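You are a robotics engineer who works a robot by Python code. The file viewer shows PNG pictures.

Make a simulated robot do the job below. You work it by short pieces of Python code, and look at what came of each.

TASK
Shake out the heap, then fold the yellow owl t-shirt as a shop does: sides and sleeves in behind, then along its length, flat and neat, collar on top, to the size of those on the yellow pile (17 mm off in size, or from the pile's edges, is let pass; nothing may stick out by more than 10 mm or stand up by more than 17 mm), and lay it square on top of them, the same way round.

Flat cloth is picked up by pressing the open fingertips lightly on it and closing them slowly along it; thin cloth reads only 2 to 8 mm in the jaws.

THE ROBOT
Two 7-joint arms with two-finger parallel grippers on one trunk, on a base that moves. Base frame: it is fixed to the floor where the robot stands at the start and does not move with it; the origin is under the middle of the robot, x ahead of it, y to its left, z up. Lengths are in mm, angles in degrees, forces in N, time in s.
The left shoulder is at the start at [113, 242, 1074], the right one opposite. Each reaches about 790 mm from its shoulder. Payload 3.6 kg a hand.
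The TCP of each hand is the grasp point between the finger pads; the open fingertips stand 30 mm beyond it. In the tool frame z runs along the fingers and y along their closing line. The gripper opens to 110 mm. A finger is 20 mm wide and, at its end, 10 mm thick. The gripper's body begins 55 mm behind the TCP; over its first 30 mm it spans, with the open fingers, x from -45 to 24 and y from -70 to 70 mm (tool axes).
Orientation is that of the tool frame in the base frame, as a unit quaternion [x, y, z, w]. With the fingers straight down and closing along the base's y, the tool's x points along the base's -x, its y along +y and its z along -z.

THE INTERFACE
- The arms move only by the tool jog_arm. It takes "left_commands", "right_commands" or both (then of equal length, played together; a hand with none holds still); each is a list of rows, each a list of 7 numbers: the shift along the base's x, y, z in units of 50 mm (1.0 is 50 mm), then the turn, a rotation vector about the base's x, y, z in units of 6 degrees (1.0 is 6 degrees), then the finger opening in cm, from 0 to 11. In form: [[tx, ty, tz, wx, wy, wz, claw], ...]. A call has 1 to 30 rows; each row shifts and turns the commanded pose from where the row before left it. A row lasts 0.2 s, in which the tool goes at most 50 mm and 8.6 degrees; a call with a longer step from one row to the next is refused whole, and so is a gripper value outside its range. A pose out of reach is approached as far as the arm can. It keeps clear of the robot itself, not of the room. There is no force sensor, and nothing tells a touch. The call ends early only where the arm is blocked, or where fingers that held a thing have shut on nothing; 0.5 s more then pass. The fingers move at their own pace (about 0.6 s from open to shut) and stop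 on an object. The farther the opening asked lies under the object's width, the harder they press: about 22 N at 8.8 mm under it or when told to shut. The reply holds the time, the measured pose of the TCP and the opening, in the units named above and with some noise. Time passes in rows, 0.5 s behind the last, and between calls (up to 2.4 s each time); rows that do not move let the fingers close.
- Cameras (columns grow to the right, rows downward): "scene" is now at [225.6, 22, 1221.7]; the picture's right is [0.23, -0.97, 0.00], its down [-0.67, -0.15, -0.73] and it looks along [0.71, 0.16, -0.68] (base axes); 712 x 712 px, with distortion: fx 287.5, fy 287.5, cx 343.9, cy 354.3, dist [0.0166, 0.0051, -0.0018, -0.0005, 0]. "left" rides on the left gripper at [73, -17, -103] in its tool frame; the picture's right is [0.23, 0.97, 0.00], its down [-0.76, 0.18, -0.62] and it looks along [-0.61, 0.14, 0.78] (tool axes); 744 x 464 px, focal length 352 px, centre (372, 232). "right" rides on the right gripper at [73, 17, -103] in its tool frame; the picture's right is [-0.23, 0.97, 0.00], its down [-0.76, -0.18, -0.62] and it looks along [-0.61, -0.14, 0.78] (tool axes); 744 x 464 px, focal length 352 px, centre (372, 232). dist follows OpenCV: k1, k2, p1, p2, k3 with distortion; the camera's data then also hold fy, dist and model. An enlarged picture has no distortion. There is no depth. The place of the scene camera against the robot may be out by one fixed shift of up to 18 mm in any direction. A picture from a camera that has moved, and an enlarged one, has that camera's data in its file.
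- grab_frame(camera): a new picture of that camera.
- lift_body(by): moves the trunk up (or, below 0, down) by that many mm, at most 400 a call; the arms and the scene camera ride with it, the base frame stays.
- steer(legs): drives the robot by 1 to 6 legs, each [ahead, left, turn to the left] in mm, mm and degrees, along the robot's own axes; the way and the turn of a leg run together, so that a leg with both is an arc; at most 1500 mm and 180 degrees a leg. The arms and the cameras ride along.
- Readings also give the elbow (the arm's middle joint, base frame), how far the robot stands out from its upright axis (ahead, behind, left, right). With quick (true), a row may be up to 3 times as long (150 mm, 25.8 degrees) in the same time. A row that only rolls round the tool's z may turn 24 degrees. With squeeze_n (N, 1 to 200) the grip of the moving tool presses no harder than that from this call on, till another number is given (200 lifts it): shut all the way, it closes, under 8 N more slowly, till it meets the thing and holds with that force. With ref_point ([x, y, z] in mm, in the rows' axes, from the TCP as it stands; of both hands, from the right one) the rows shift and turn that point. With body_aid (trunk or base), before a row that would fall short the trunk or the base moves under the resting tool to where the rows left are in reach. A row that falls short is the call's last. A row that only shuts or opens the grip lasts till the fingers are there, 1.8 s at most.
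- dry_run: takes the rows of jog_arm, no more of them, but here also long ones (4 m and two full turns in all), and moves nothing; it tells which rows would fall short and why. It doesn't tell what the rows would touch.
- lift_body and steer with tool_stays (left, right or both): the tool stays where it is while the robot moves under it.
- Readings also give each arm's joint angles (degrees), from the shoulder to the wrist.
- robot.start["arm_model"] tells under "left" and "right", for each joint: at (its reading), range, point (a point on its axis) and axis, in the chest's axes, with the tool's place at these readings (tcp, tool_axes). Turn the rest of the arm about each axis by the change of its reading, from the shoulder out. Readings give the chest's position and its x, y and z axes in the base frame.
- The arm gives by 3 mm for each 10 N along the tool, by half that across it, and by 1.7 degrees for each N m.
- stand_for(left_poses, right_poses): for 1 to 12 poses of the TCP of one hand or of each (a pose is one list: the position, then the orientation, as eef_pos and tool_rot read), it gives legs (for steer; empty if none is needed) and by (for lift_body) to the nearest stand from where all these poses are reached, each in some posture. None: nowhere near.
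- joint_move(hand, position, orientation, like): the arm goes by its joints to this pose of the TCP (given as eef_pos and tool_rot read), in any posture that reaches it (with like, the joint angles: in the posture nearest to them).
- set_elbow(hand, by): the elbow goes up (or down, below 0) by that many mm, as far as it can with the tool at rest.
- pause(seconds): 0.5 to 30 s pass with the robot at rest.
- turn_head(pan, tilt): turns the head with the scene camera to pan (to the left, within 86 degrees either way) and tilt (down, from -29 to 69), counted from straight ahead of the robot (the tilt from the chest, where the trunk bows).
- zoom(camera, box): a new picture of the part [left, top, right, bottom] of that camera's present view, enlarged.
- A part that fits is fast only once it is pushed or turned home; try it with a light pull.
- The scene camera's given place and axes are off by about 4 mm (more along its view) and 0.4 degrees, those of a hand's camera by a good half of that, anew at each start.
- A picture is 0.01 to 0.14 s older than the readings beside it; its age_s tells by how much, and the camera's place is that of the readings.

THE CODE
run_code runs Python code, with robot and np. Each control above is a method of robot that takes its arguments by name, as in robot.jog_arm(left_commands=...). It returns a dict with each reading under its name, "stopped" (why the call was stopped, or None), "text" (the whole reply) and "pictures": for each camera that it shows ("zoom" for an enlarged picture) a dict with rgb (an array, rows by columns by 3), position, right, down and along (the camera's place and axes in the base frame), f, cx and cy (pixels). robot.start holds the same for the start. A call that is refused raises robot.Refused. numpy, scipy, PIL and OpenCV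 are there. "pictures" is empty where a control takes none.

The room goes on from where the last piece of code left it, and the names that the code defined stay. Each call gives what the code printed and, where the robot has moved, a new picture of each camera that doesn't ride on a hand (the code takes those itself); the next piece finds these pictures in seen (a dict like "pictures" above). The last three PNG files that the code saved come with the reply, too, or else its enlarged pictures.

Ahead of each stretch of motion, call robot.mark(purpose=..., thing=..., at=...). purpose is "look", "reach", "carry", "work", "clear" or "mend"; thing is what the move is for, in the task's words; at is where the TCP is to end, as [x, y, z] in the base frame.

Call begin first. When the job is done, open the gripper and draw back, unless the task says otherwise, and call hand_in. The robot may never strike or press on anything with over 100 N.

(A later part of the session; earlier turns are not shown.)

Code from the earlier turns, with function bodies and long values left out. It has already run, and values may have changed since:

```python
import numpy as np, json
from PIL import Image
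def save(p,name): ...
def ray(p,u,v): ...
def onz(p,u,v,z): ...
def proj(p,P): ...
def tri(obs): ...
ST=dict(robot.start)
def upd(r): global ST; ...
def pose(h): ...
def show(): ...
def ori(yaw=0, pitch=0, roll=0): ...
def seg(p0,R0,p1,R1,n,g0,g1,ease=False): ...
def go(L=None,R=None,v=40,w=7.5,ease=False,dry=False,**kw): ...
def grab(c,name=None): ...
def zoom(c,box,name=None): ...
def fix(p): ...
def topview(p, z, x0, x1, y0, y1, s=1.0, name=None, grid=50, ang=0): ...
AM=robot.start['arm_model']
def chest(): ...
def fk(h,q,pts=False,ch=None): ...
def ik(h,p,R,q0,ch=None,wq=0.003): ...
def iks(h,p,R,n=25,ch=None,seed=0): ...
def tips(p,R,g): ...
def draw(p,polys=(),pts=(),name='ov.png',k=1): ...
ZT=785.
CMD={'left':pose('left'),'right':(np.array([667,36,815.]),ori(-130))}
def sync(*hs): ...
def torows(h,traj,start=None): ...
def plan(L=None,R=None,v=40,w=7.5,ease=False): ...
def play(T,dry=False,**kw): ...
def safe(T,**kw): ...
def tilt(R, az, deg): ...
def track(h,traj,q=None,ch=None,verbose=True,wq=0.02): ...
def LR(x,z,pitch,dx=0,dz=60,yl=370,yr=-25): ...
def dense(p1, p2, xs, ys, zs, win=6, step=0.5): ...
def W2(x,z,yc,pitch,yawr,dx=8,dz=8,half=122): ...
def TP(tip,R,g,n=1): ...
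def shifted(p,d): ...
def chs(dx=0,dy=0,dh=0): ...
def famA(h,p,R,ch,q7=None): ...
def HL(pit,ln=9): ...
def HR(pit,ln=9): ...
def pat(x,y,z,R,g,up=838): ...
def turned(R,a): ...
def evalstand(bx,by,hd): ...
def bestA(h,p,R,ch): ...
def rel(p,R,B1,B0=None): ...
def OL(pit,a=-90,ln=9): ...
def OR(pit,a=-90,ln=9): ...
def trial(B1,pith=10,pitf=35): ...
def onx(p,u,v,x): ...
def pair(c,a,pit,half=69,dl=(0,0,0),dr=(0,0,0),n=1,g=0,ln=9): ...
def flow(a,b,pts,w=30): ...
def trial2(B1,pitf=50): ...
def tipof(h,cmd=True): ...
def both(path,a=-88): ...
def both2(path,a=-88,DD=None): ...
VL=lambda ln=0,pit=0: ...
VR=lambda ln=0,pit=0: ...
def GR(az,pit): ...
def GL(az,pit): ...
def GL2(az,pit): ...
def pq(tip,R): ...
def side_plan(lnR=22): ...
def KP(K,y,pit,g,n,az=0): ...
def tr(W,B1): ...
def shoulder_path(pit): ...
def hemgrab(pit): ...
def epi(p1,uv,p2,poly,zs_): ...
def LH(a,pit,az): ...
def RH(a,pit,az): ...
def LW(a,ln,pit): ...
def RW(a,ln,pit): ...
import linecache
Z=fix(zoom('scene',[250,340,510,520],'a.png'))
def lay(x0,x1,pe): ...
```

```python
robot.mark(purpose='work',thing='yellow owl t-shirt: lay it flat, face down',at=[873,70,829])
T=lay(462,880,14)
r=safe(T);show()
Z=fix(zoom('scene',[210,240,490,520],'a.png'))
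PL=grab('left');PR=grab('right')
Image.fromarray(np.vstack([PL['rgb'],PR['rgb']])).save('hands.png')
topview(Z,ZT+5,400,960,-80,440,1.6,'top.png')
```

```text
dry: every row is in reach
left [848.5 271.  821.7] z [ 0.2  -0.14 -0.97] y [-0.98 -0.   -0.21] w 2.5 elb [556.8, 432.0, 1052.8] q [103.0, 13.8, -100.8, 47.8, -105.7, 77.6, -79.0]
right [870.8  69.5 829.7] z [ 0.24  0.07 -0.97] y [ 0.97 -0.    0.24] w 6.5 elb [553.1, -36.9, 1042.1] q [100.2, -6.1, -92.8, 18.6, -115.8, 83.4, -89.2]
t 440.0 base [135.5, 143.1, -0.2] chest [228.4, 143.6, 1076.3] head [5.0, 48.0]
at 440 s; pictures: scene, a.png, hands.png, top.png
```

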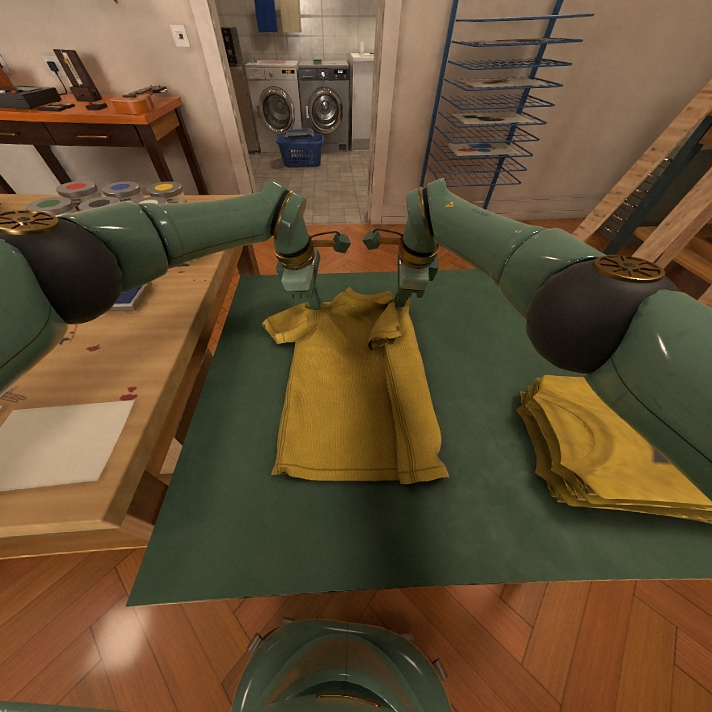

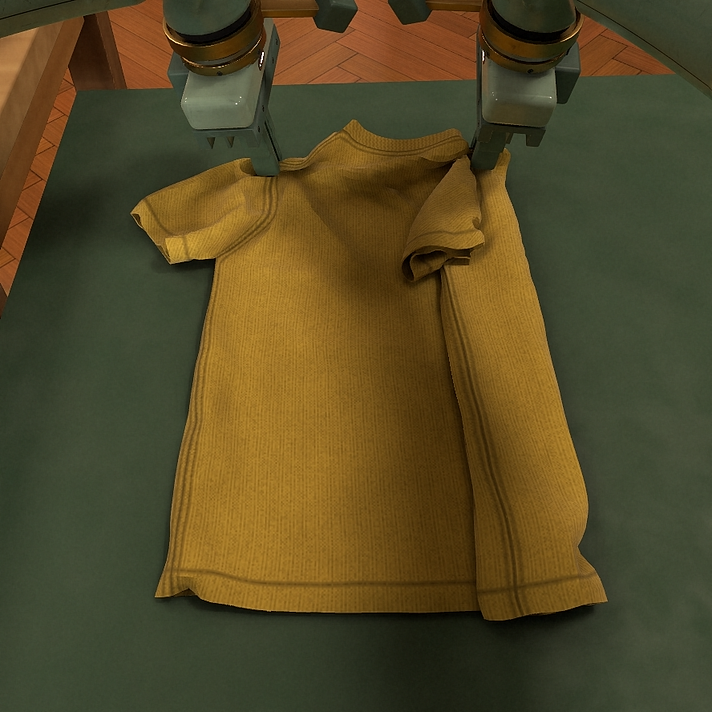

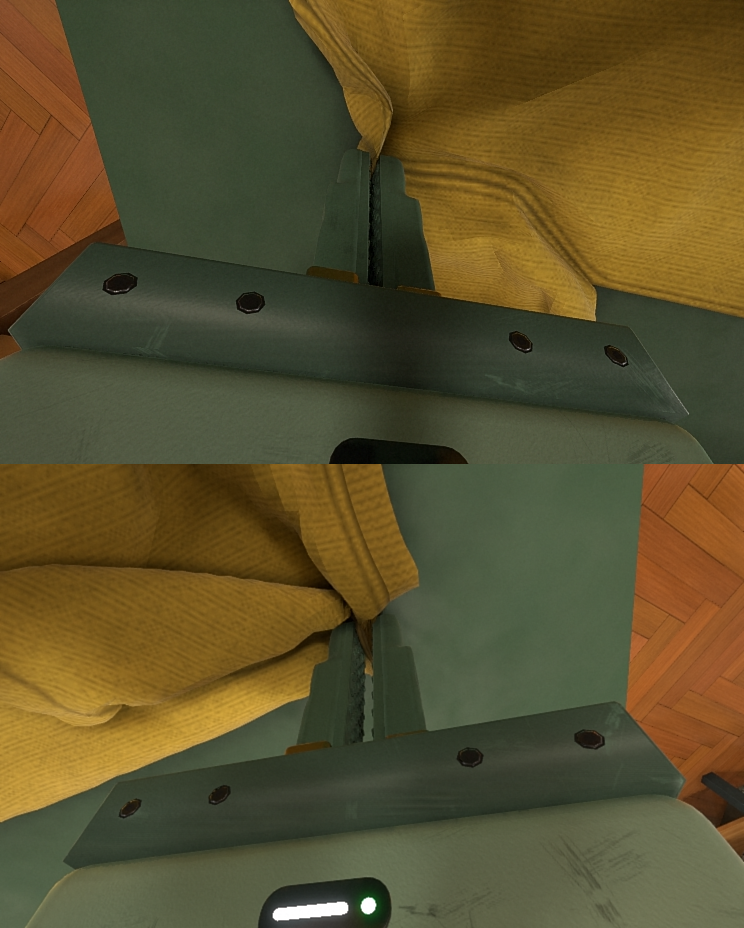

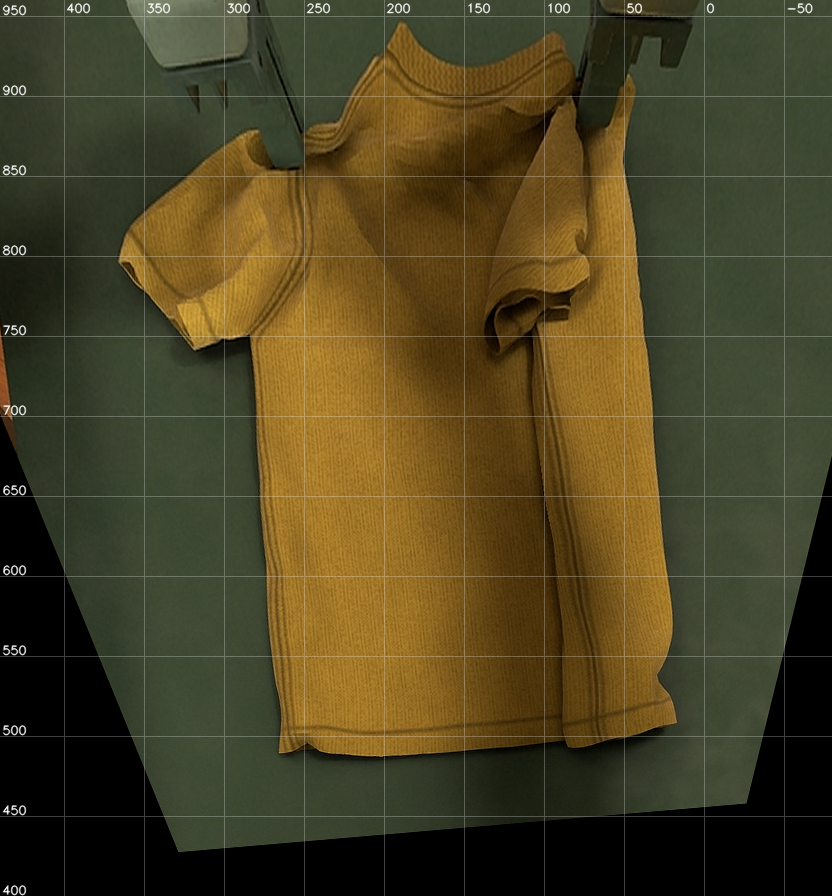

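```python
robot.mark(purpose='clear',thing='shoulders of the yellow owl t-shirt',at=[820,280,930])
Rl,Rr=CMD['left'][1],CMD['right'][1]
T=plan(L=[TP([860,268,793],Rl,20,2),TP([862,268,795],Rl,24,1),TP([862,270,835],Rl,28,2),TP([815,295,890],LW(-180,8,6),34,2)],
       R=[TP([883,72,799],Rr,22),TP([884,72,801],Rr,26),TP([882,72,845],Rr,30),TP([815,25,895],RW(0,6,6),34)],v=35)
r=safe(T);show()
Z=fix(zoom('scene',[210,240,490,520],'a.png'))
PL=grab('left');PR=grab('right')
Image.fromarray(np.vstack([PL['rgb'],PR['rgb']])).save('hands.png')
topview(Z,ZT+5,400,960,-80,440,1.6,'top.png')
```

```text
dry: every row is in reach
right off target by [-2.7 -0.6 -1.3]
left [811.8 298.3 918.9] z [ 0.1  -0.14 -0.98] y [-0.99 -0.   -0.1 ] w 34.7 elb [544.0, 475.9, 1114.9] q [114.7, 22.1, -101.9, 60.2, -102.8, 92.5, -81.2]
right [809.2  21.3 923.4] z [ 0.11  0.1  -0.99] y [0.99 0.   0.11] w 34.4 elb [551.1, -164.1, 1104.1] q [111.9, 17.4, -94.7, 58.6, -113.5, 99.2, -79.8]
t 443.3 base [135.5, 143.1, -0.2] chest [228.6, 143.8, 1076.7] head [5.0, 48.0]
at 443 s; pictures: scene, a.png, hands.png, top.png
```

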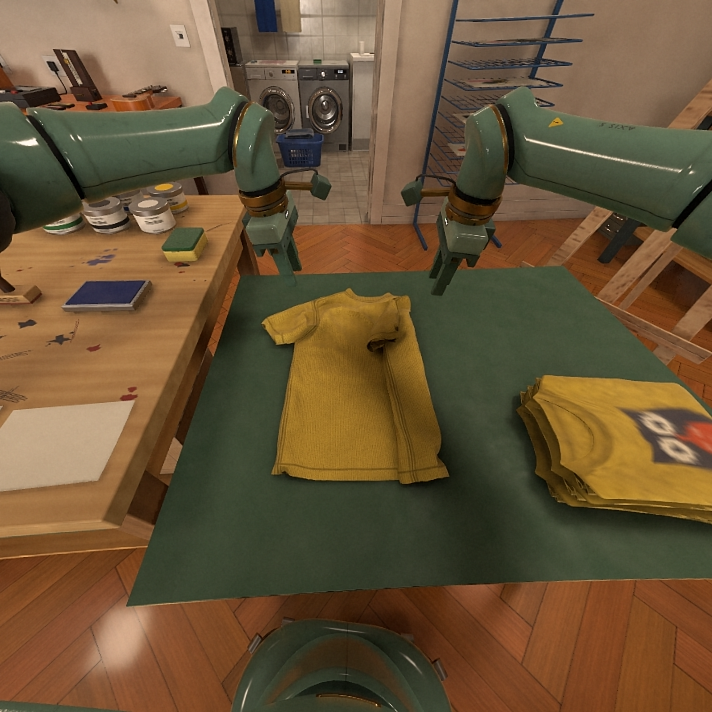

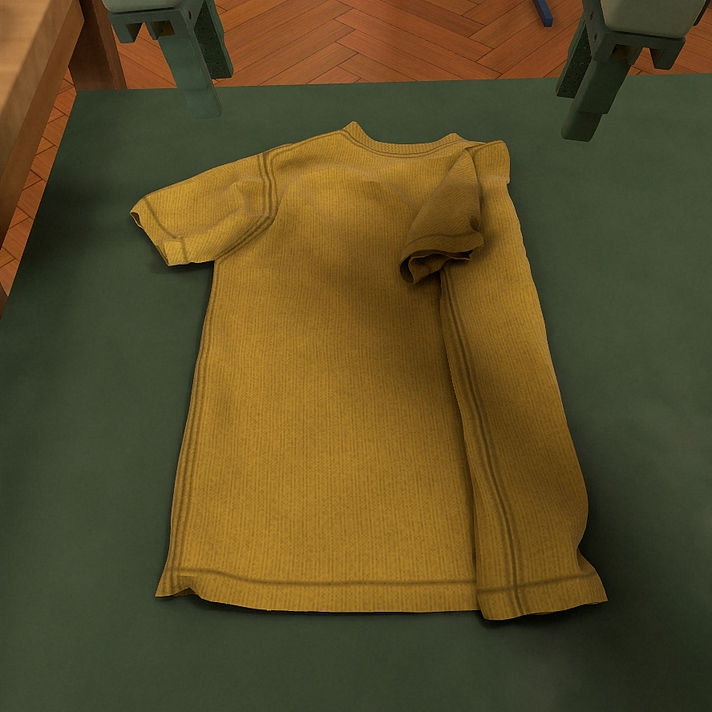

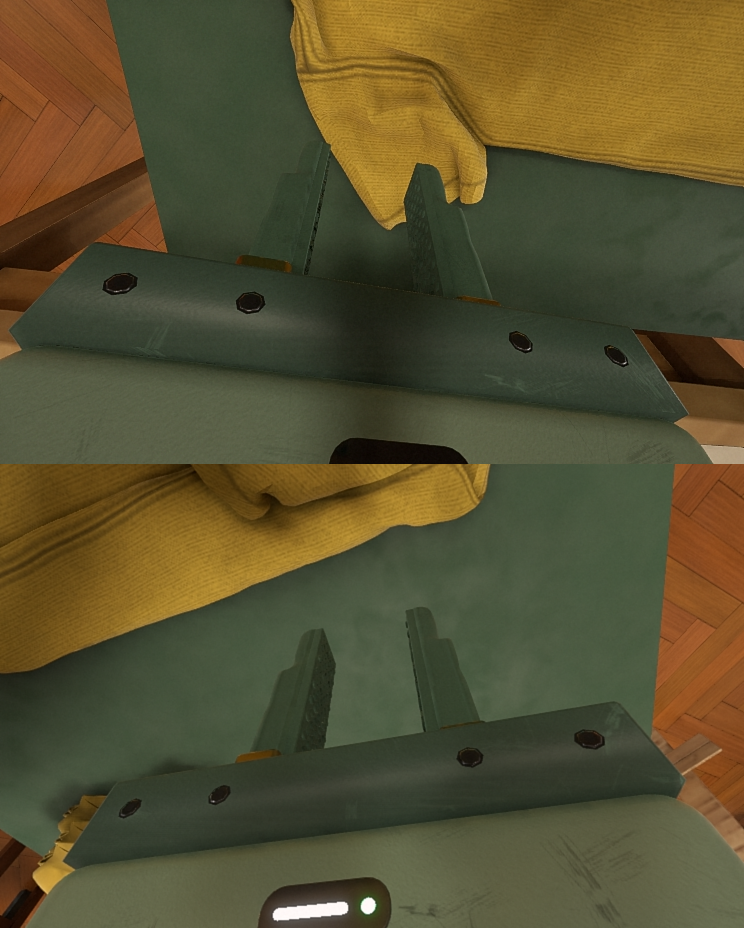

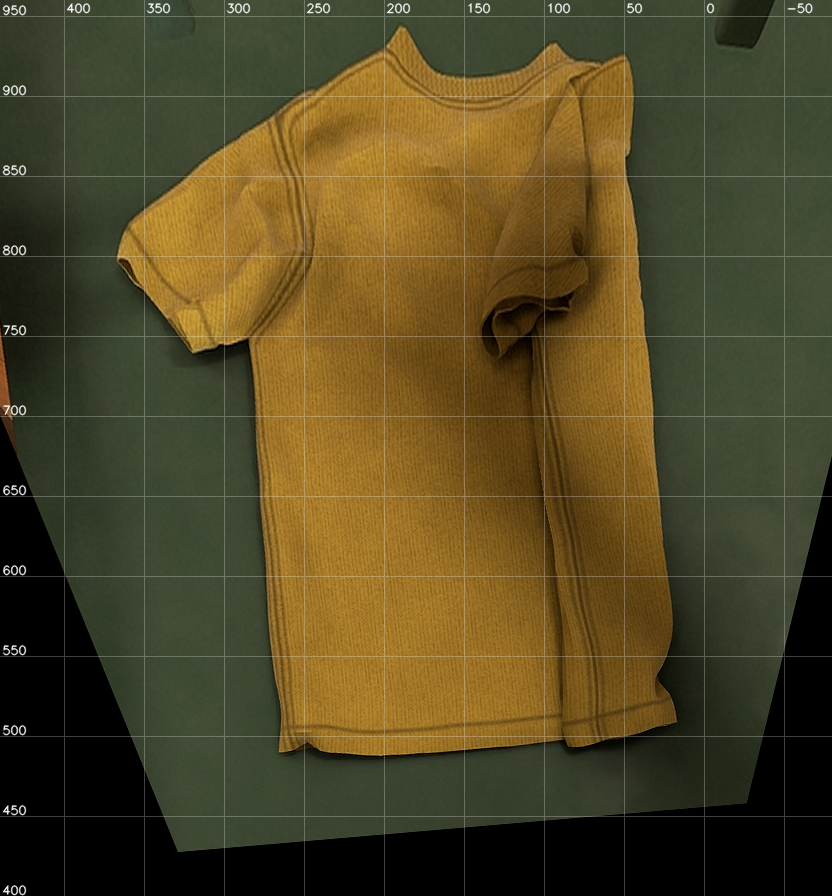

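```python
Z2=fix(zoom('scene',[350,280,440,370],'b.png'));ZR=zoom('right',[130,0,510,120],'zr.png')
Z3=fix(zoom('scene',[375,415,465,505],'c.png'))
```

```text
at 443 s; pictures: b.png, zr.png, c.png
```

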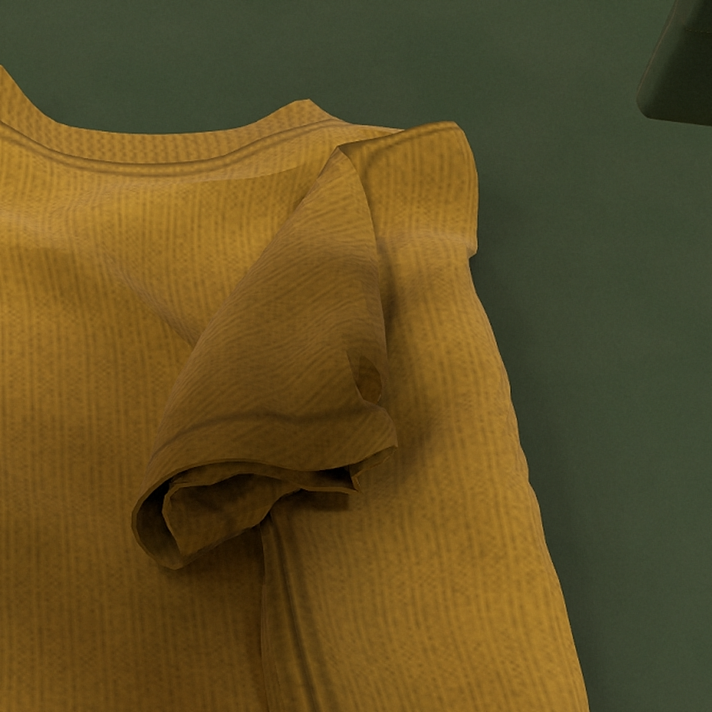

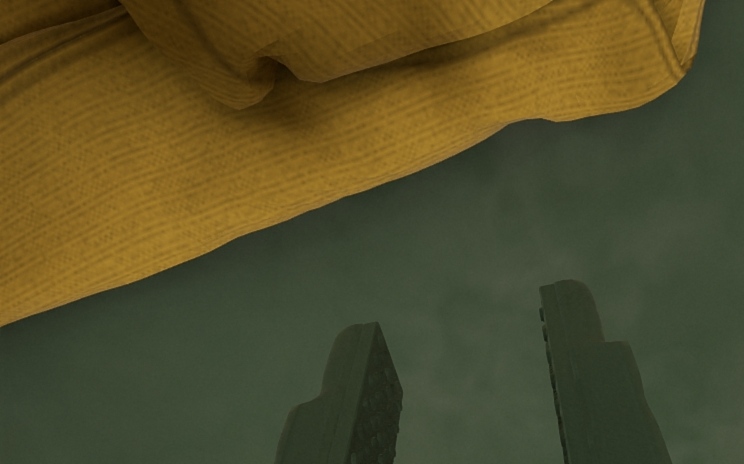

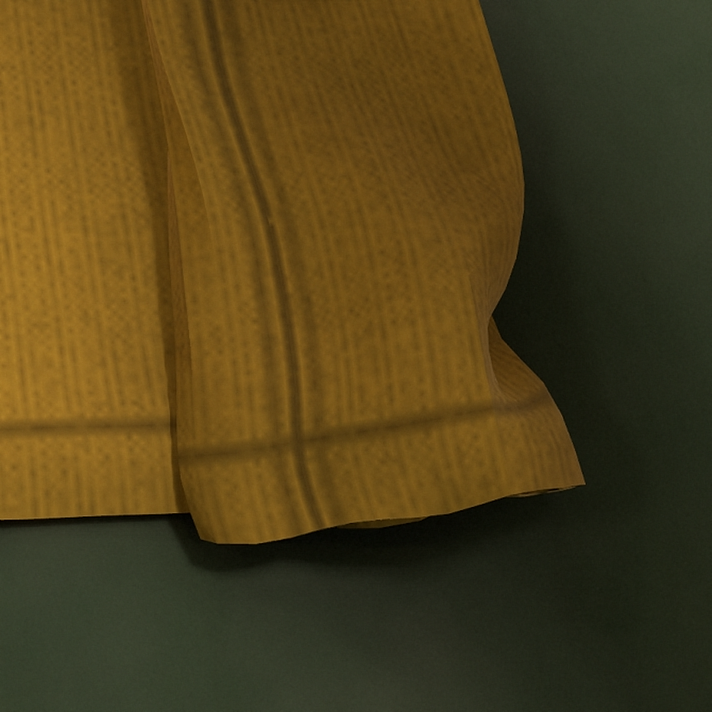

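```python
for n,a,b in[('cuff corner',(237,108),(399,447)),('dimple',(266,58),(352,360)),('edge after dimple',(305,83),(387,385)),('sh crease corner',(690,68),(460,124)),('kink',(545,119),(470,257))]:
    print(n,tri([(ZR,*a),(Z2,*b)]))
D=dense(ZR,Z2,[690,720,750,780,810,840,870],[90,80,70,60,50],np.arange(788,835,1.),win=7)
print(D[:,:,1]);print(D[:,:,0].round(2))
ZL=zoom('left',[270,0,540,230],'zl.png');ZLs=shifted(ZL,np.array([2,-8,4.]))
Z4=fix(zoom('scene',[255,280,345,370],'c.png'))
topview(ZLs,792,720,920,230,390,4,'t2.png',grid=20)
```

```text
cuff corner (array([763.3,  75.8, 809.4]), [0.4, 0.4])
dimple (array([778.6,  87. , 823.3]), [1.2, 1.2])
edge after dimple (array([784.4,  77.6, 810.5]), [0.1, 0.1])
sh crease corner (array([892.4,  54.3, 812.8]), [1.4, 1.4])
kink (array([851.2,  50.5, 798.7]), [0.2, 0.2])
[[796. 821. 805. 831. 806.]
 [797. 796. 798. 801. 802.]
 [790. 799. 792. 793. 798.]
 [810. 790. 804. 811. 805.]
 [820. 810. 810. 810. 803.]
 [797. 811. 806. 807. 804.]
 [788. 813. 800. 801. 811.]]
[[0.09 0.08 0.16 0.1  0.12]
 [0.39 0.63 0.38 0.33 0.37]
 [0.23 0.36 0.39 0.33 0.33]
 [0.18 0.33 0.4  0.4  0.73]
 [0.12 0.79 0.56 0.56 0.86]
 [0.05 0.16 0.59 0.53 0.42]
 [0.   0.24 0.5  0.52 0.7 ]]
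at 443 s; pictures: zl.png, c.png, t2.png
```

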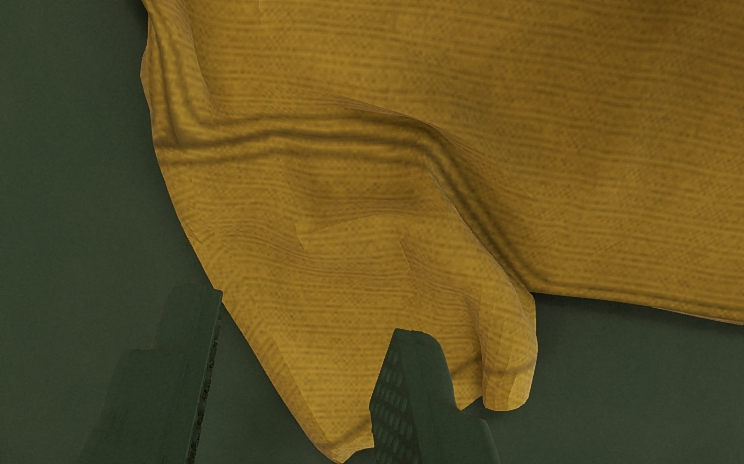

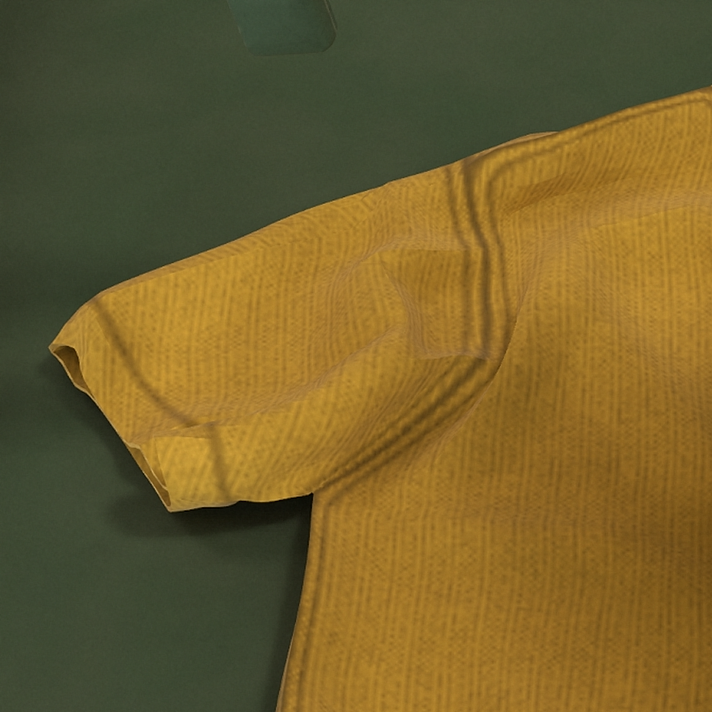

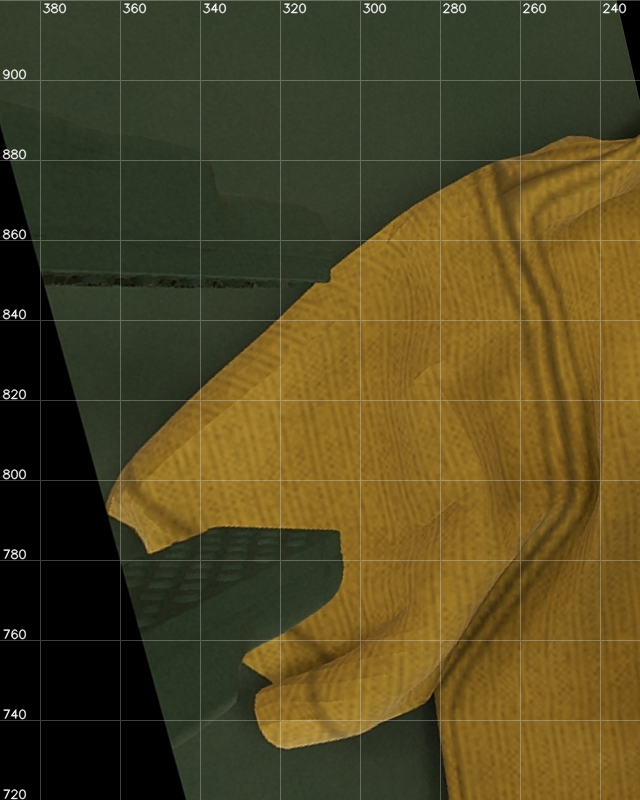

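```python
print({k:v for k,v in ST.items() if 'out' in k.lower() or 'stand' in k.lower()})
print(list(ST.keys()))
def evalL(h,tip,R,dx,dy=0,q0=None):
    ch=chs(dx,dy);lo,hi=np.array(AM[h]['range']).T;best=None
    for q in([110,20,-100,60,-105,90,-80],[110,20,-100,60,-105,90,0],[110,20,-100,60,-105,90,60]):
        q,e=ik(h,TP(tip,R,0)[0],R,q,ch,0.01)
        if best is None or e<best[0]: best=(round(e,1),q.round().astype(int).tolist())
    return best
for dx in(0,40):
    print('dx',dx)
    for n,h,tip,R in[('Rsl start L','left',[775,82,804],tilt(ori(183),50,12)),('Rsl end L','left',[803,192,798],tilt(ori(135),-110,14)),('Rsl end L2','left',[803,192,798],tilt(ori(150),-90,18)),
                     ('Lsl start','left',[793,352,784],tilt(ori(140),-130,6)),('Lsl end','left',[800,112,808],tilt(ori(205),70,18)),('Lsl end2','left',[800,112,808],tilt(ori(220),110,10))]:
        print(n,evalL(h,tip,R,dx))
```

```text
{'stands out': [730.0, 320.0, 400.0, 380.0], 'right hand out of reach, approached as far as the arm can': 'row 10 (row 10: joint 1, 7 at its end (1 is at the shoulder); short by 16.0 mm and 0.0 degrees)', "right joints allow a turn about the tool's z of": [270.0, -90.0], "left joints allow a turn about the tool's z of": [90.0, -260.0], 'left hand out of reach, approached as far as the arm can': 'row 1'}
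['stopped', 'text', 't', 'left_eef_pos', 'left_tool_rot', 'left_width', 'left_joint angles', 'left_elbow', 'right_eef_pos', 'right_tool_rot', 'right_width', 'right_joint angles', 'right_elbow', 'trunk travel left (down, up)', 'robot x, y, heading', 'stands out', 'chest position', 'chest axes', 'head pan, tilt', 'pictures', 'arm_model', 'right hand out of reach, approached as far as the arm can', "right joints allow a turn about the tool's z of", "left joints allow a turn about the tool's z of", 'cut short', 'left hand out of reach, approached as far as the arm can']
dx 0
Rsl start L (np.float64(3.4), [99, -23, -90, 23, -139, 104, 17])
Rsl end L (np.float64(0.0), [101, 1, -97, 30, -101, 97, -47])
Rsl end L2 (np.float64(0.0), [100, 10, -93, 47, -102, 87, -21])
Lsl start (np.float64(0.0), [103, 23, -102, 52, -106, 96, -41])
Lsl end (np.float64(20.7), [99, -23, -90, 19, -145, 107, 33])
Lsl end2 (np.float64(31.5), [101, -23, -91, 11, -132, 107, 41])
dx 40
Rsl start L (np.float64(0.0), [104, -14, -100, 48, -128, 104, 33])
Rsl end L (np.float64(0.0), [102, 12, -96, 57, -103, 92, -30])
Rsl end L2 (np.float64(0.0), [99, 18, -91, 66, -106, 85, -9])
Lsl start (np.float64(0.0), [104, 31, -101, 70, -109, 94, -31])
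Lsl end (np.float64(0.0), [104, -22, -108, 27, -125, 109, 40])
Lsl end2 (np.float64(6.6), [100, -23, -91, 15, -135, 114, 41])
at 443 s; pictures: none, as the robot has not moved
```

```python
robot.mark(purpose='work',thing='right side of the t-shirt: stroke it in',at=[566,73,827])
Rl=ori(90);Rr=ori(-88)
T=plan(L=[TP([640,255,860],Rl,80),TP([562,238,822],Rl,100),None,None,None],
       R=[TP([640,40,865],Rr,80),TP([566,48,822],Rr,100,3),TP([566,48,797],Rr,100,3),TP([565,73,796],Rr,100,5),TP([565,73,796],Rr,100,1)],v=42)
r=safe(T);show()
Z=fix(zoom('scene',[250,330,470,550],'a.png'))
PL=grab('left');PR=grab('right')
Image.fromarray(np.vstack([PL['rgb'],PR['rgb']])).save('hands.png')
topview(Z,ZT+8,440,760,-20,320,2.5,'top.png',grid=25)
```

```text
dry: every row is in reach
right off target by [-2.9 -2.6 -2. ]
left [561.7 238.1 852.2] z [ 0.   -0.02 -1.  ] y [-1. -0. -0.] w 100.4 elb [526.8, 524.0, 1100.9] q [113.0, 31.5, -103.9, 121.4, -116.8, 91.6, -28.0]
right [562.1  70.4 824. ] z [-0.    0.01 -1.  ] y [ 1.    0.03 -0.  ] w 100.4 elb [536.0, -218.1, 1051.0] q [102.2, 27.8, -97.5, 117.9, -127.1, 99.3, -31.8]
t 447.2 base [135.5, 143.1, -0.2] chest [228.8, 143.6, 1075.6] head [5.0, 48.0]
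at 447 s; pictures: scene, a.png, hands.png, top.png
```

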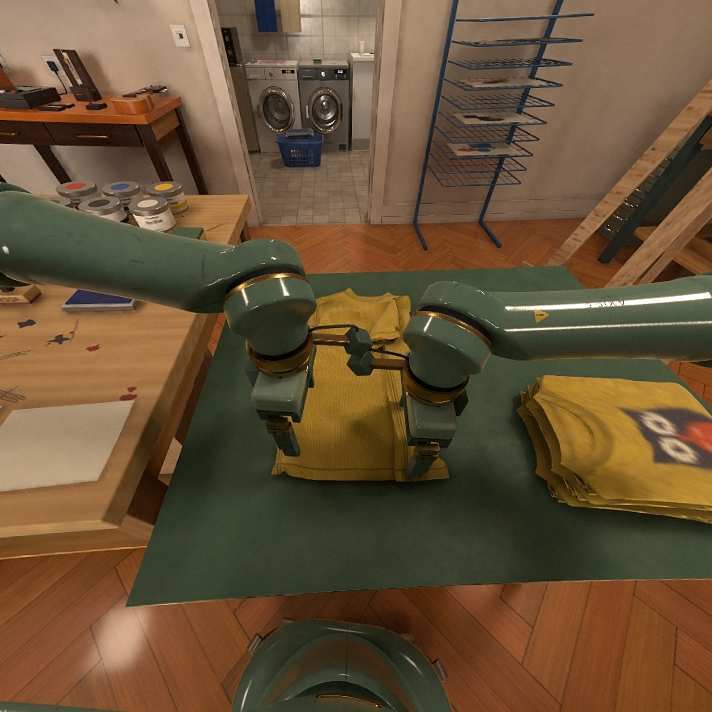

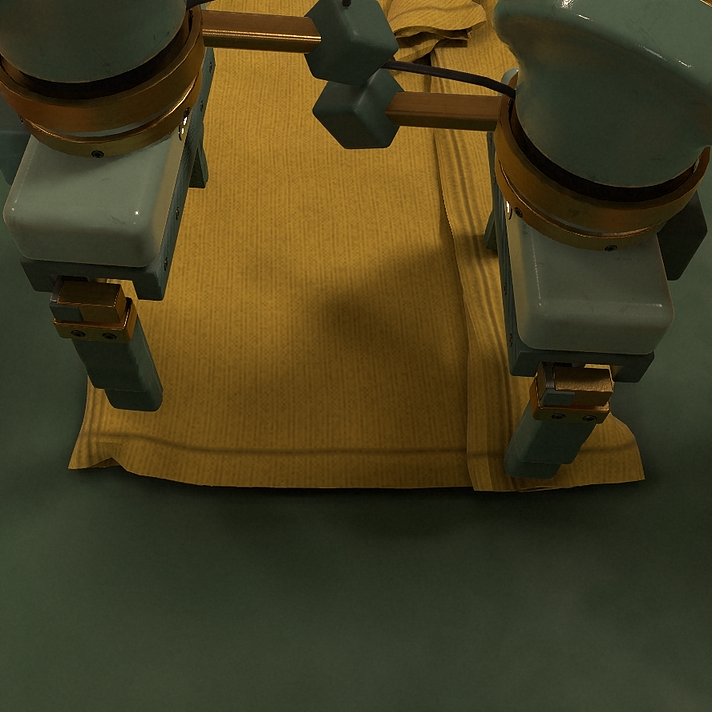

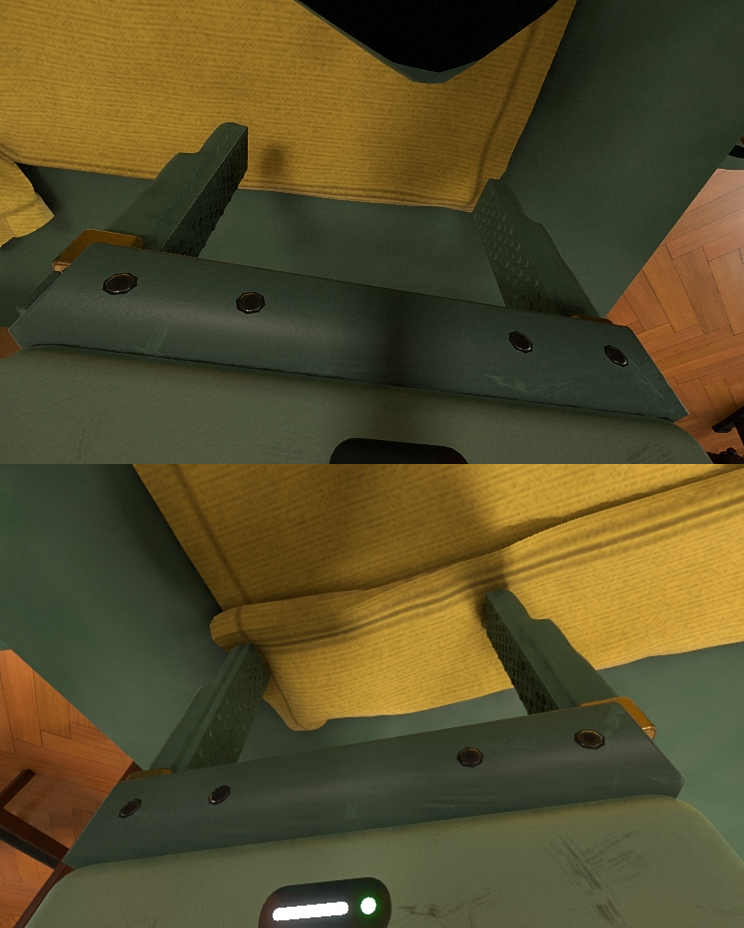

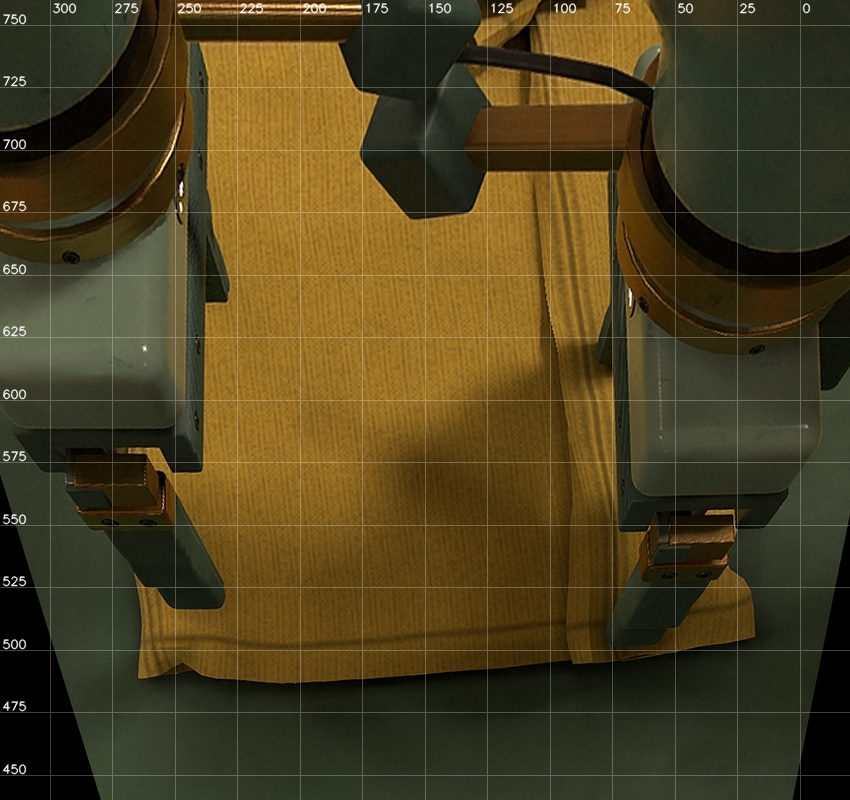

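```python
robot.mark(purpose='work',thing='t-shirt: slide it nearer and square',at=[507,88,820])
Rl=LW(-180,14,0);Rr=RW(2,10,0)
T=plan(L=[TP([564,241,812],Rl,100,2),TP([564,241,785],Rl,100,3),TP([564,241,784.5],Rl,100,1),TP([514,262,784.5],LW(-183,14,0),100,7)],
       R=[TP([565,70,796],Rr,100),TP([565,70,790.5],Rr,100),TP([565,70,790],Rr,100),TP([507,91,790],RW(-1,10,0),100)],v=42)
r=safe(T);show()
Z=fix(zoom('scene',[220,270,500,550],'a.png'))
PL=grab('left');PR=grab('right')
Image.fromarray(np.vstack([PL['rgb'],PR['rgb']])).save('hands.png')
topview(Z,ZT+5,400,960,-80,440,1.6,'top.png')
```

```text
dry: every row is in reach
right off target by [-2.6 -1.2  0.3]
left [513.9 268.6 813.4] z [-0.   -0.25 -0.97] y [-1.    0.05 -0.01] w 100.4 elb [477.9, 598.0, 1053.0] q [102.6, 47.9, -103.6, 135.0, -124.0, 77.9, -26.4]
right [504.4  84.6 819.8] z [ 0.    0.18 -0.98] y [ 1.   -0.01  0.  ] w 100.4 elb [523.0, -236.9, 1020.9] q [95.5, 31.6, -94.0, 130.9, -132.6, 94.2, -17.7]
t 450.2 base [135.5, 143.1, -0.2] chest [228.8, 143.5, 1075.6] head [5.0, 48.0]
at 450 s; pictures: scene, a.png, hands.png, top.png
```

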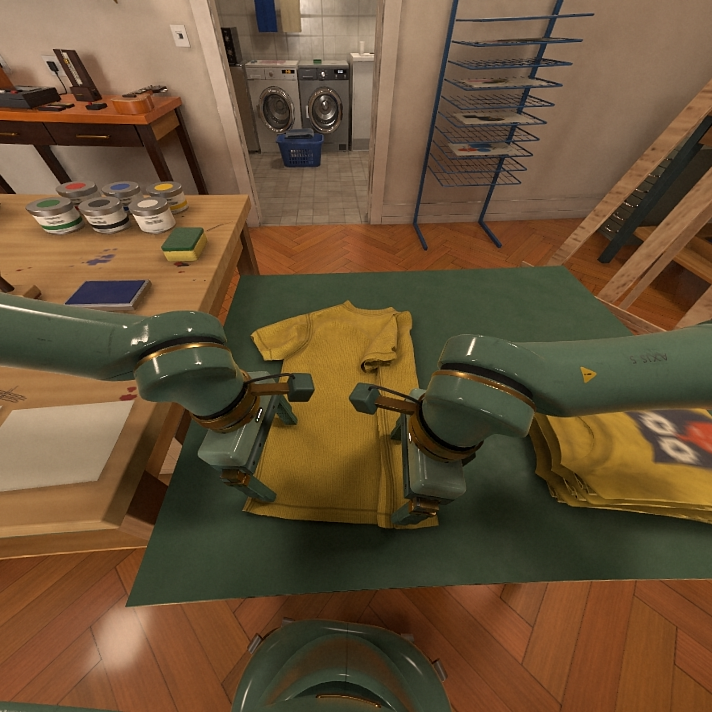

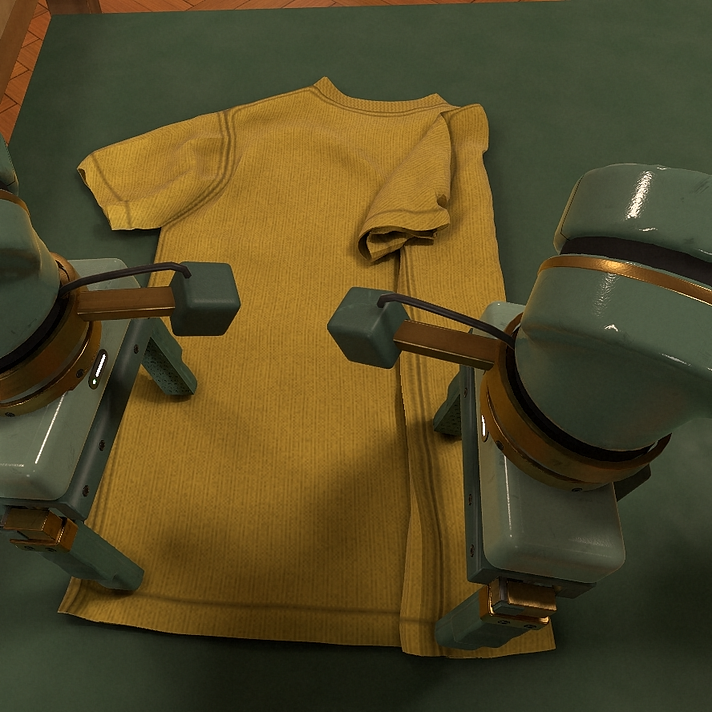

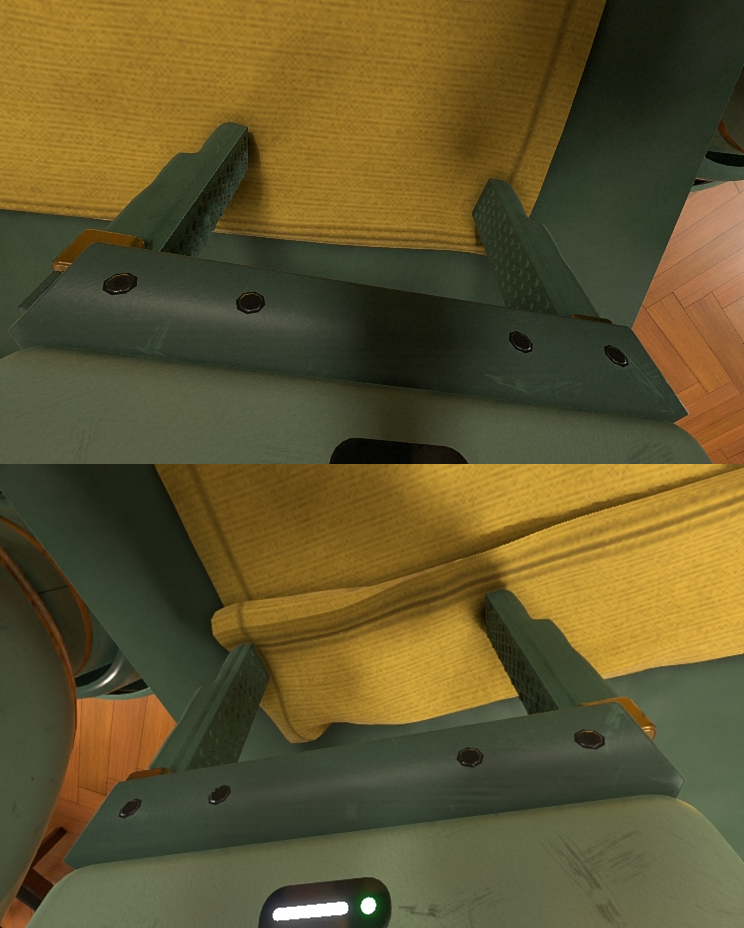

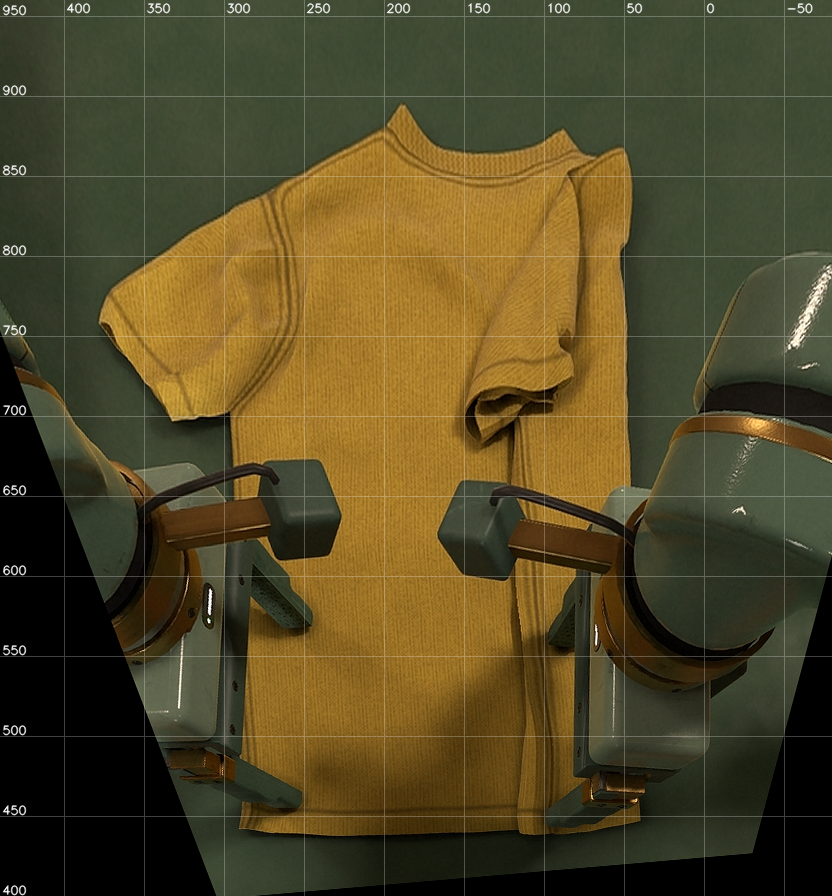

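```python
sync('left','right')
robot.mark(purpose='reach',thing='right sleeve and side of the t-shirt',at=[714,90,875])
RLs=tilt(ori(181),70,10);RRh=ori(-180)
T=plan(L=[TP([520,262,820],LW(-180,14,0),100,2),TP([660,190,875],tilt(ori(140),-90,6),60),TP([716,93,848],RLs,30)],
       R=[TP([503,90,825],RW(-5,10,0),100),TP([475,95,850],tilt(ori(-140),90,5),60),TP([452,104,830],RRh,30)],v=42)
r=safe(T);show()
PL=grab('left');PR=grab('right')
Image.fromarray(np.vstack([PL['rgb'],PR['rgb']])).save('hands.png')
ZL=zoom('left',[250,0,560,240],'zl.png');ZR=zoom('right',[200,40,500,260],'zr.png')
```

```text
dry: every row is in reach
left [714.   87.2 877.7] z [ 0.05  0.16 -0.99] y [ 0.02 -0.99 -0.16] w 30.4 elb [548.0, 300.1, 1094.9] q [111.0, -10.6, -101.8, 53.9, -120.0, 109.3, 29.3]
right [452.1 103.4 859.8] z [-0.01  0.   -1.  ] y [-0. -1. -0.] w 30.1 elb [543.8, -165.8, 996.1] q [90.6, 17.8, -82.7, 134.1, -142.8, 126.6, 69.6]
t 454.0 base [135.5, 143.1, -0.2] chest [228.8, 143.3, 1075.6] head [5.0, 48.0]
at 454 s; pictures: scene, hands.png, zl.png, zr.png
```

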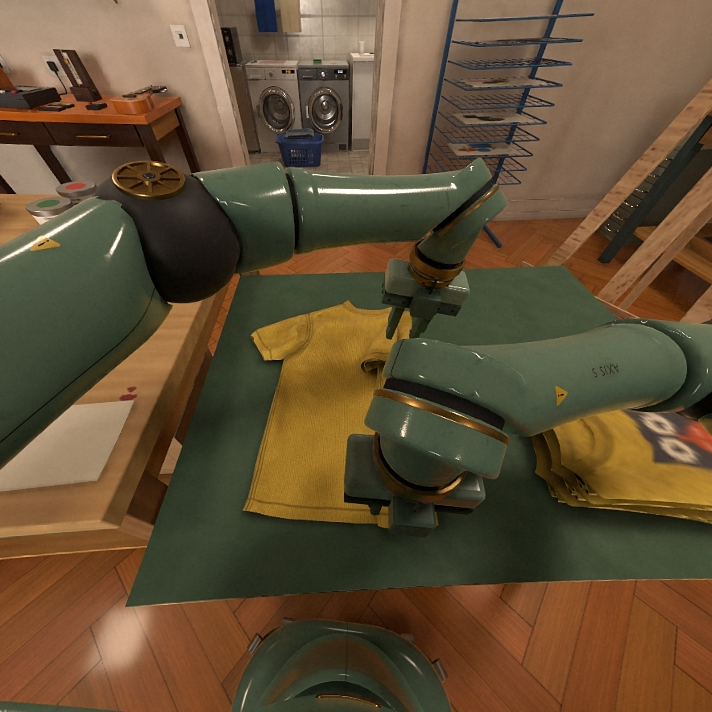

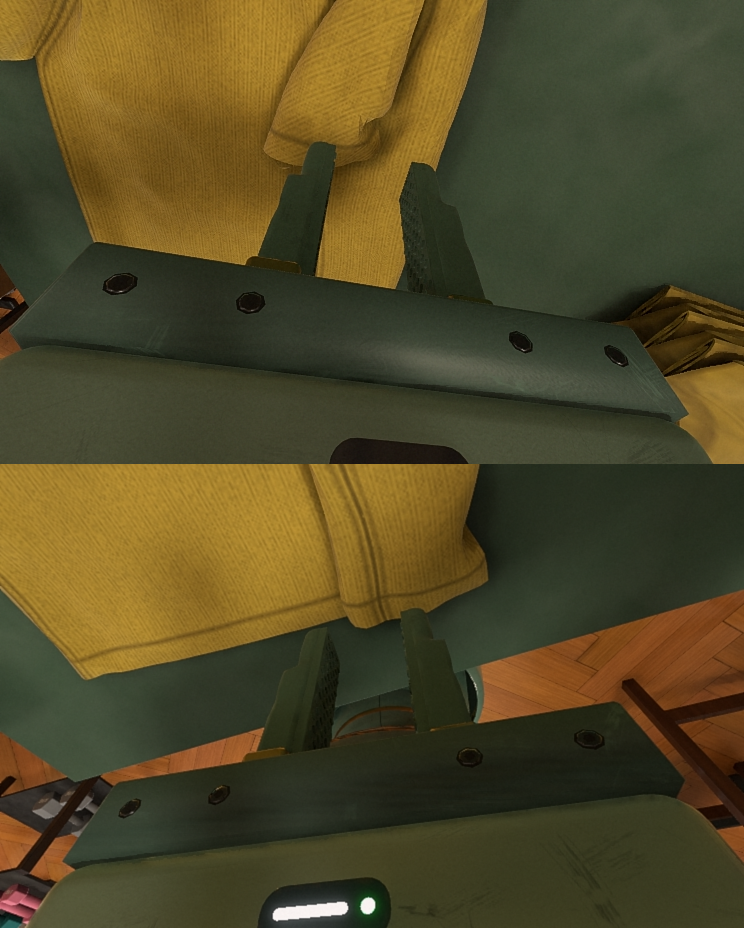

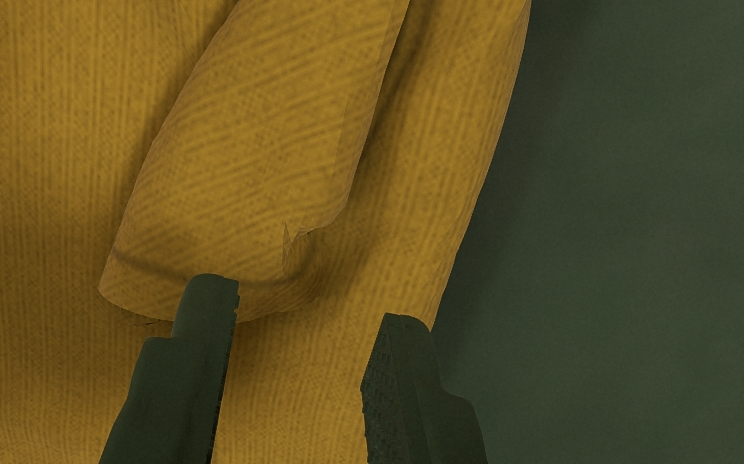

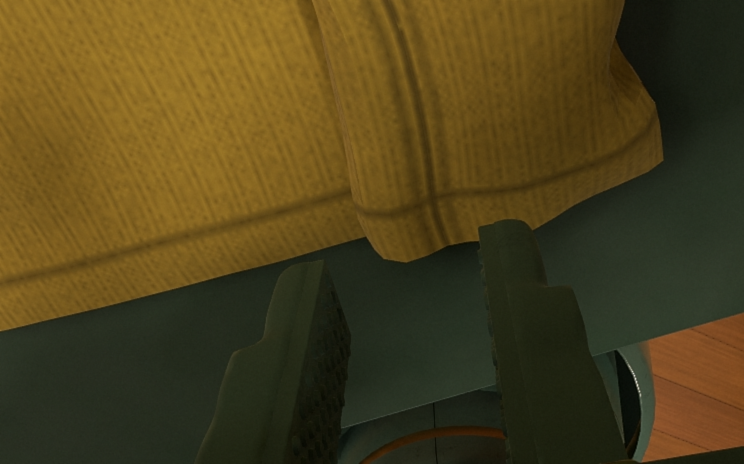

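```python
a=topview(ZL,808,680,800,50,170,4,grid=10);b=topview(ZR,800,420,540,30,150,4,grid=10)
Image.fromarray(np.hstack([a,b])).save('t2.png')
for z in(803,808,813,818): print(z,[onz(ZL,*q,z).round(0)[:2] for q in[(318,296),(288,222),(345,218),(100,292),(230,322)]])
for z in(793,798,803,808): print(z,[onz(ZR,*q,z).round(0)[:2] for q in[(385,259),(358,215),(445,245),(433,195),(662,160),(365,238)]])
```

```text
803 [array([708.,  93.]), array([726., 106.]), array([731.,  91.]), array([690., 156.]), array([692., 116.])]
808 [array([710.,  93.]), array([727., 105.]), array([732.,  91.]), array([692., 154.]), array([695., 115.])]
813 [array([712.,  92.]), array([729., 105.]), array([734.,  91.]), array([695., 152.]), array([697., 114.])]
818 [array([714.,  92.]), array([730., 104.]), array([735.,  91.]), array([697., 150.]), array([700., 113.])]
793 [array([442., 114.]), array([455., 118.]), array([442.,  99.]), array([455.,  99.]), array([452.,  45.]), array([448., 118.])]
798 [array([444., 114.]), array([457., 117.]), array([444.,  98.]), array([457.,  99.]), array([454.,  47.]), array([451., 117.])]
803 [array([447., 113.]), array([459., 116.]), array([447.,  98.]), array([460.,  98.]), array([456.,  48.]), array([453., 116.])]
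808 [array([449., 112.]), array([461., 115.]), array([449.,  98.]), array([462.,  98.]), array([458.,  49.]), array([455., 115.])]
at 454 s; pictures: t2.png
```

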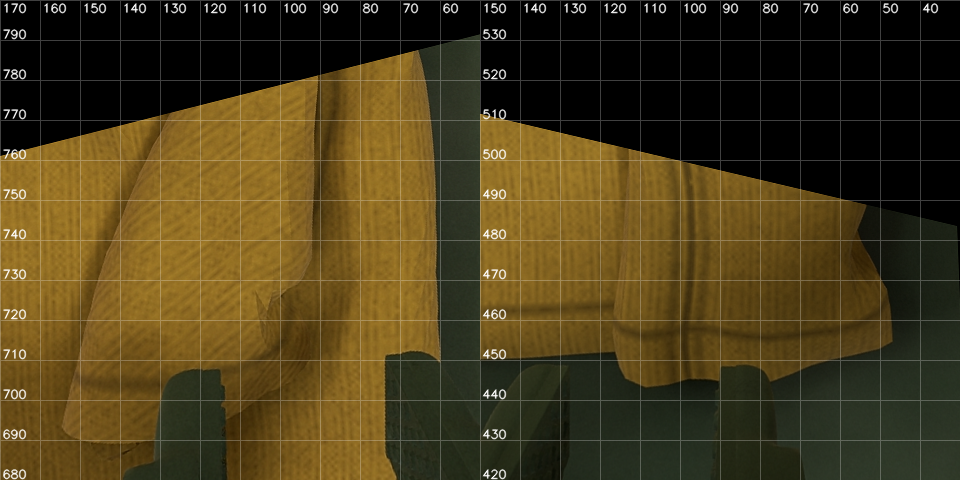

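```python
T=plan(L=[TP([723,97,818],RLs,32,2),TP([723,98,802],RLs,32,3),TP([723,102,801],RLs,8,5),TP([723,102,801],RLs,0,2),(None,None,0,1)],
       R=[TP([456,106,808],RRh,32),TP([456,106,794],RRh,32),TP([456,110,793.5],RRh,8),TP([456,110,793.5],RRh,0),(None,None,0,1)],v=35)
r=safe(T);show()
ZL=zoom('left',[250,0,560,240],'zl.png');ZR=zoom('right',[200,40,500,260],'zr.png')
```

```text
dry: every row is in reach
left [721.3  95.9 830.5] z [ 0.06  0.16 -0.99] y [ 0.02 -0.99 -0.16] w 3.1 elb [549.8, 301.9, 1065.8] q [105.7, -10.2, -103.5, 52.3, -121.5, 104.2, 30.7]
right [456.1 109.5 822.8] z [-0.01  0.   -1.  ] y [ 0. -1. -0.] w 1.9 elb [539.0, -166.1, 980.0] q [87.9, 17.9, -88.3, 131.5, -146.3, 121.1, 70.7]
t 467.7 base [135.5, 143.1, -0.2] chest [228.7, 143.5, 1075.8] head [5.0, 48.0]
at 468 s; pictures: scene, zl.png, zr.png
```

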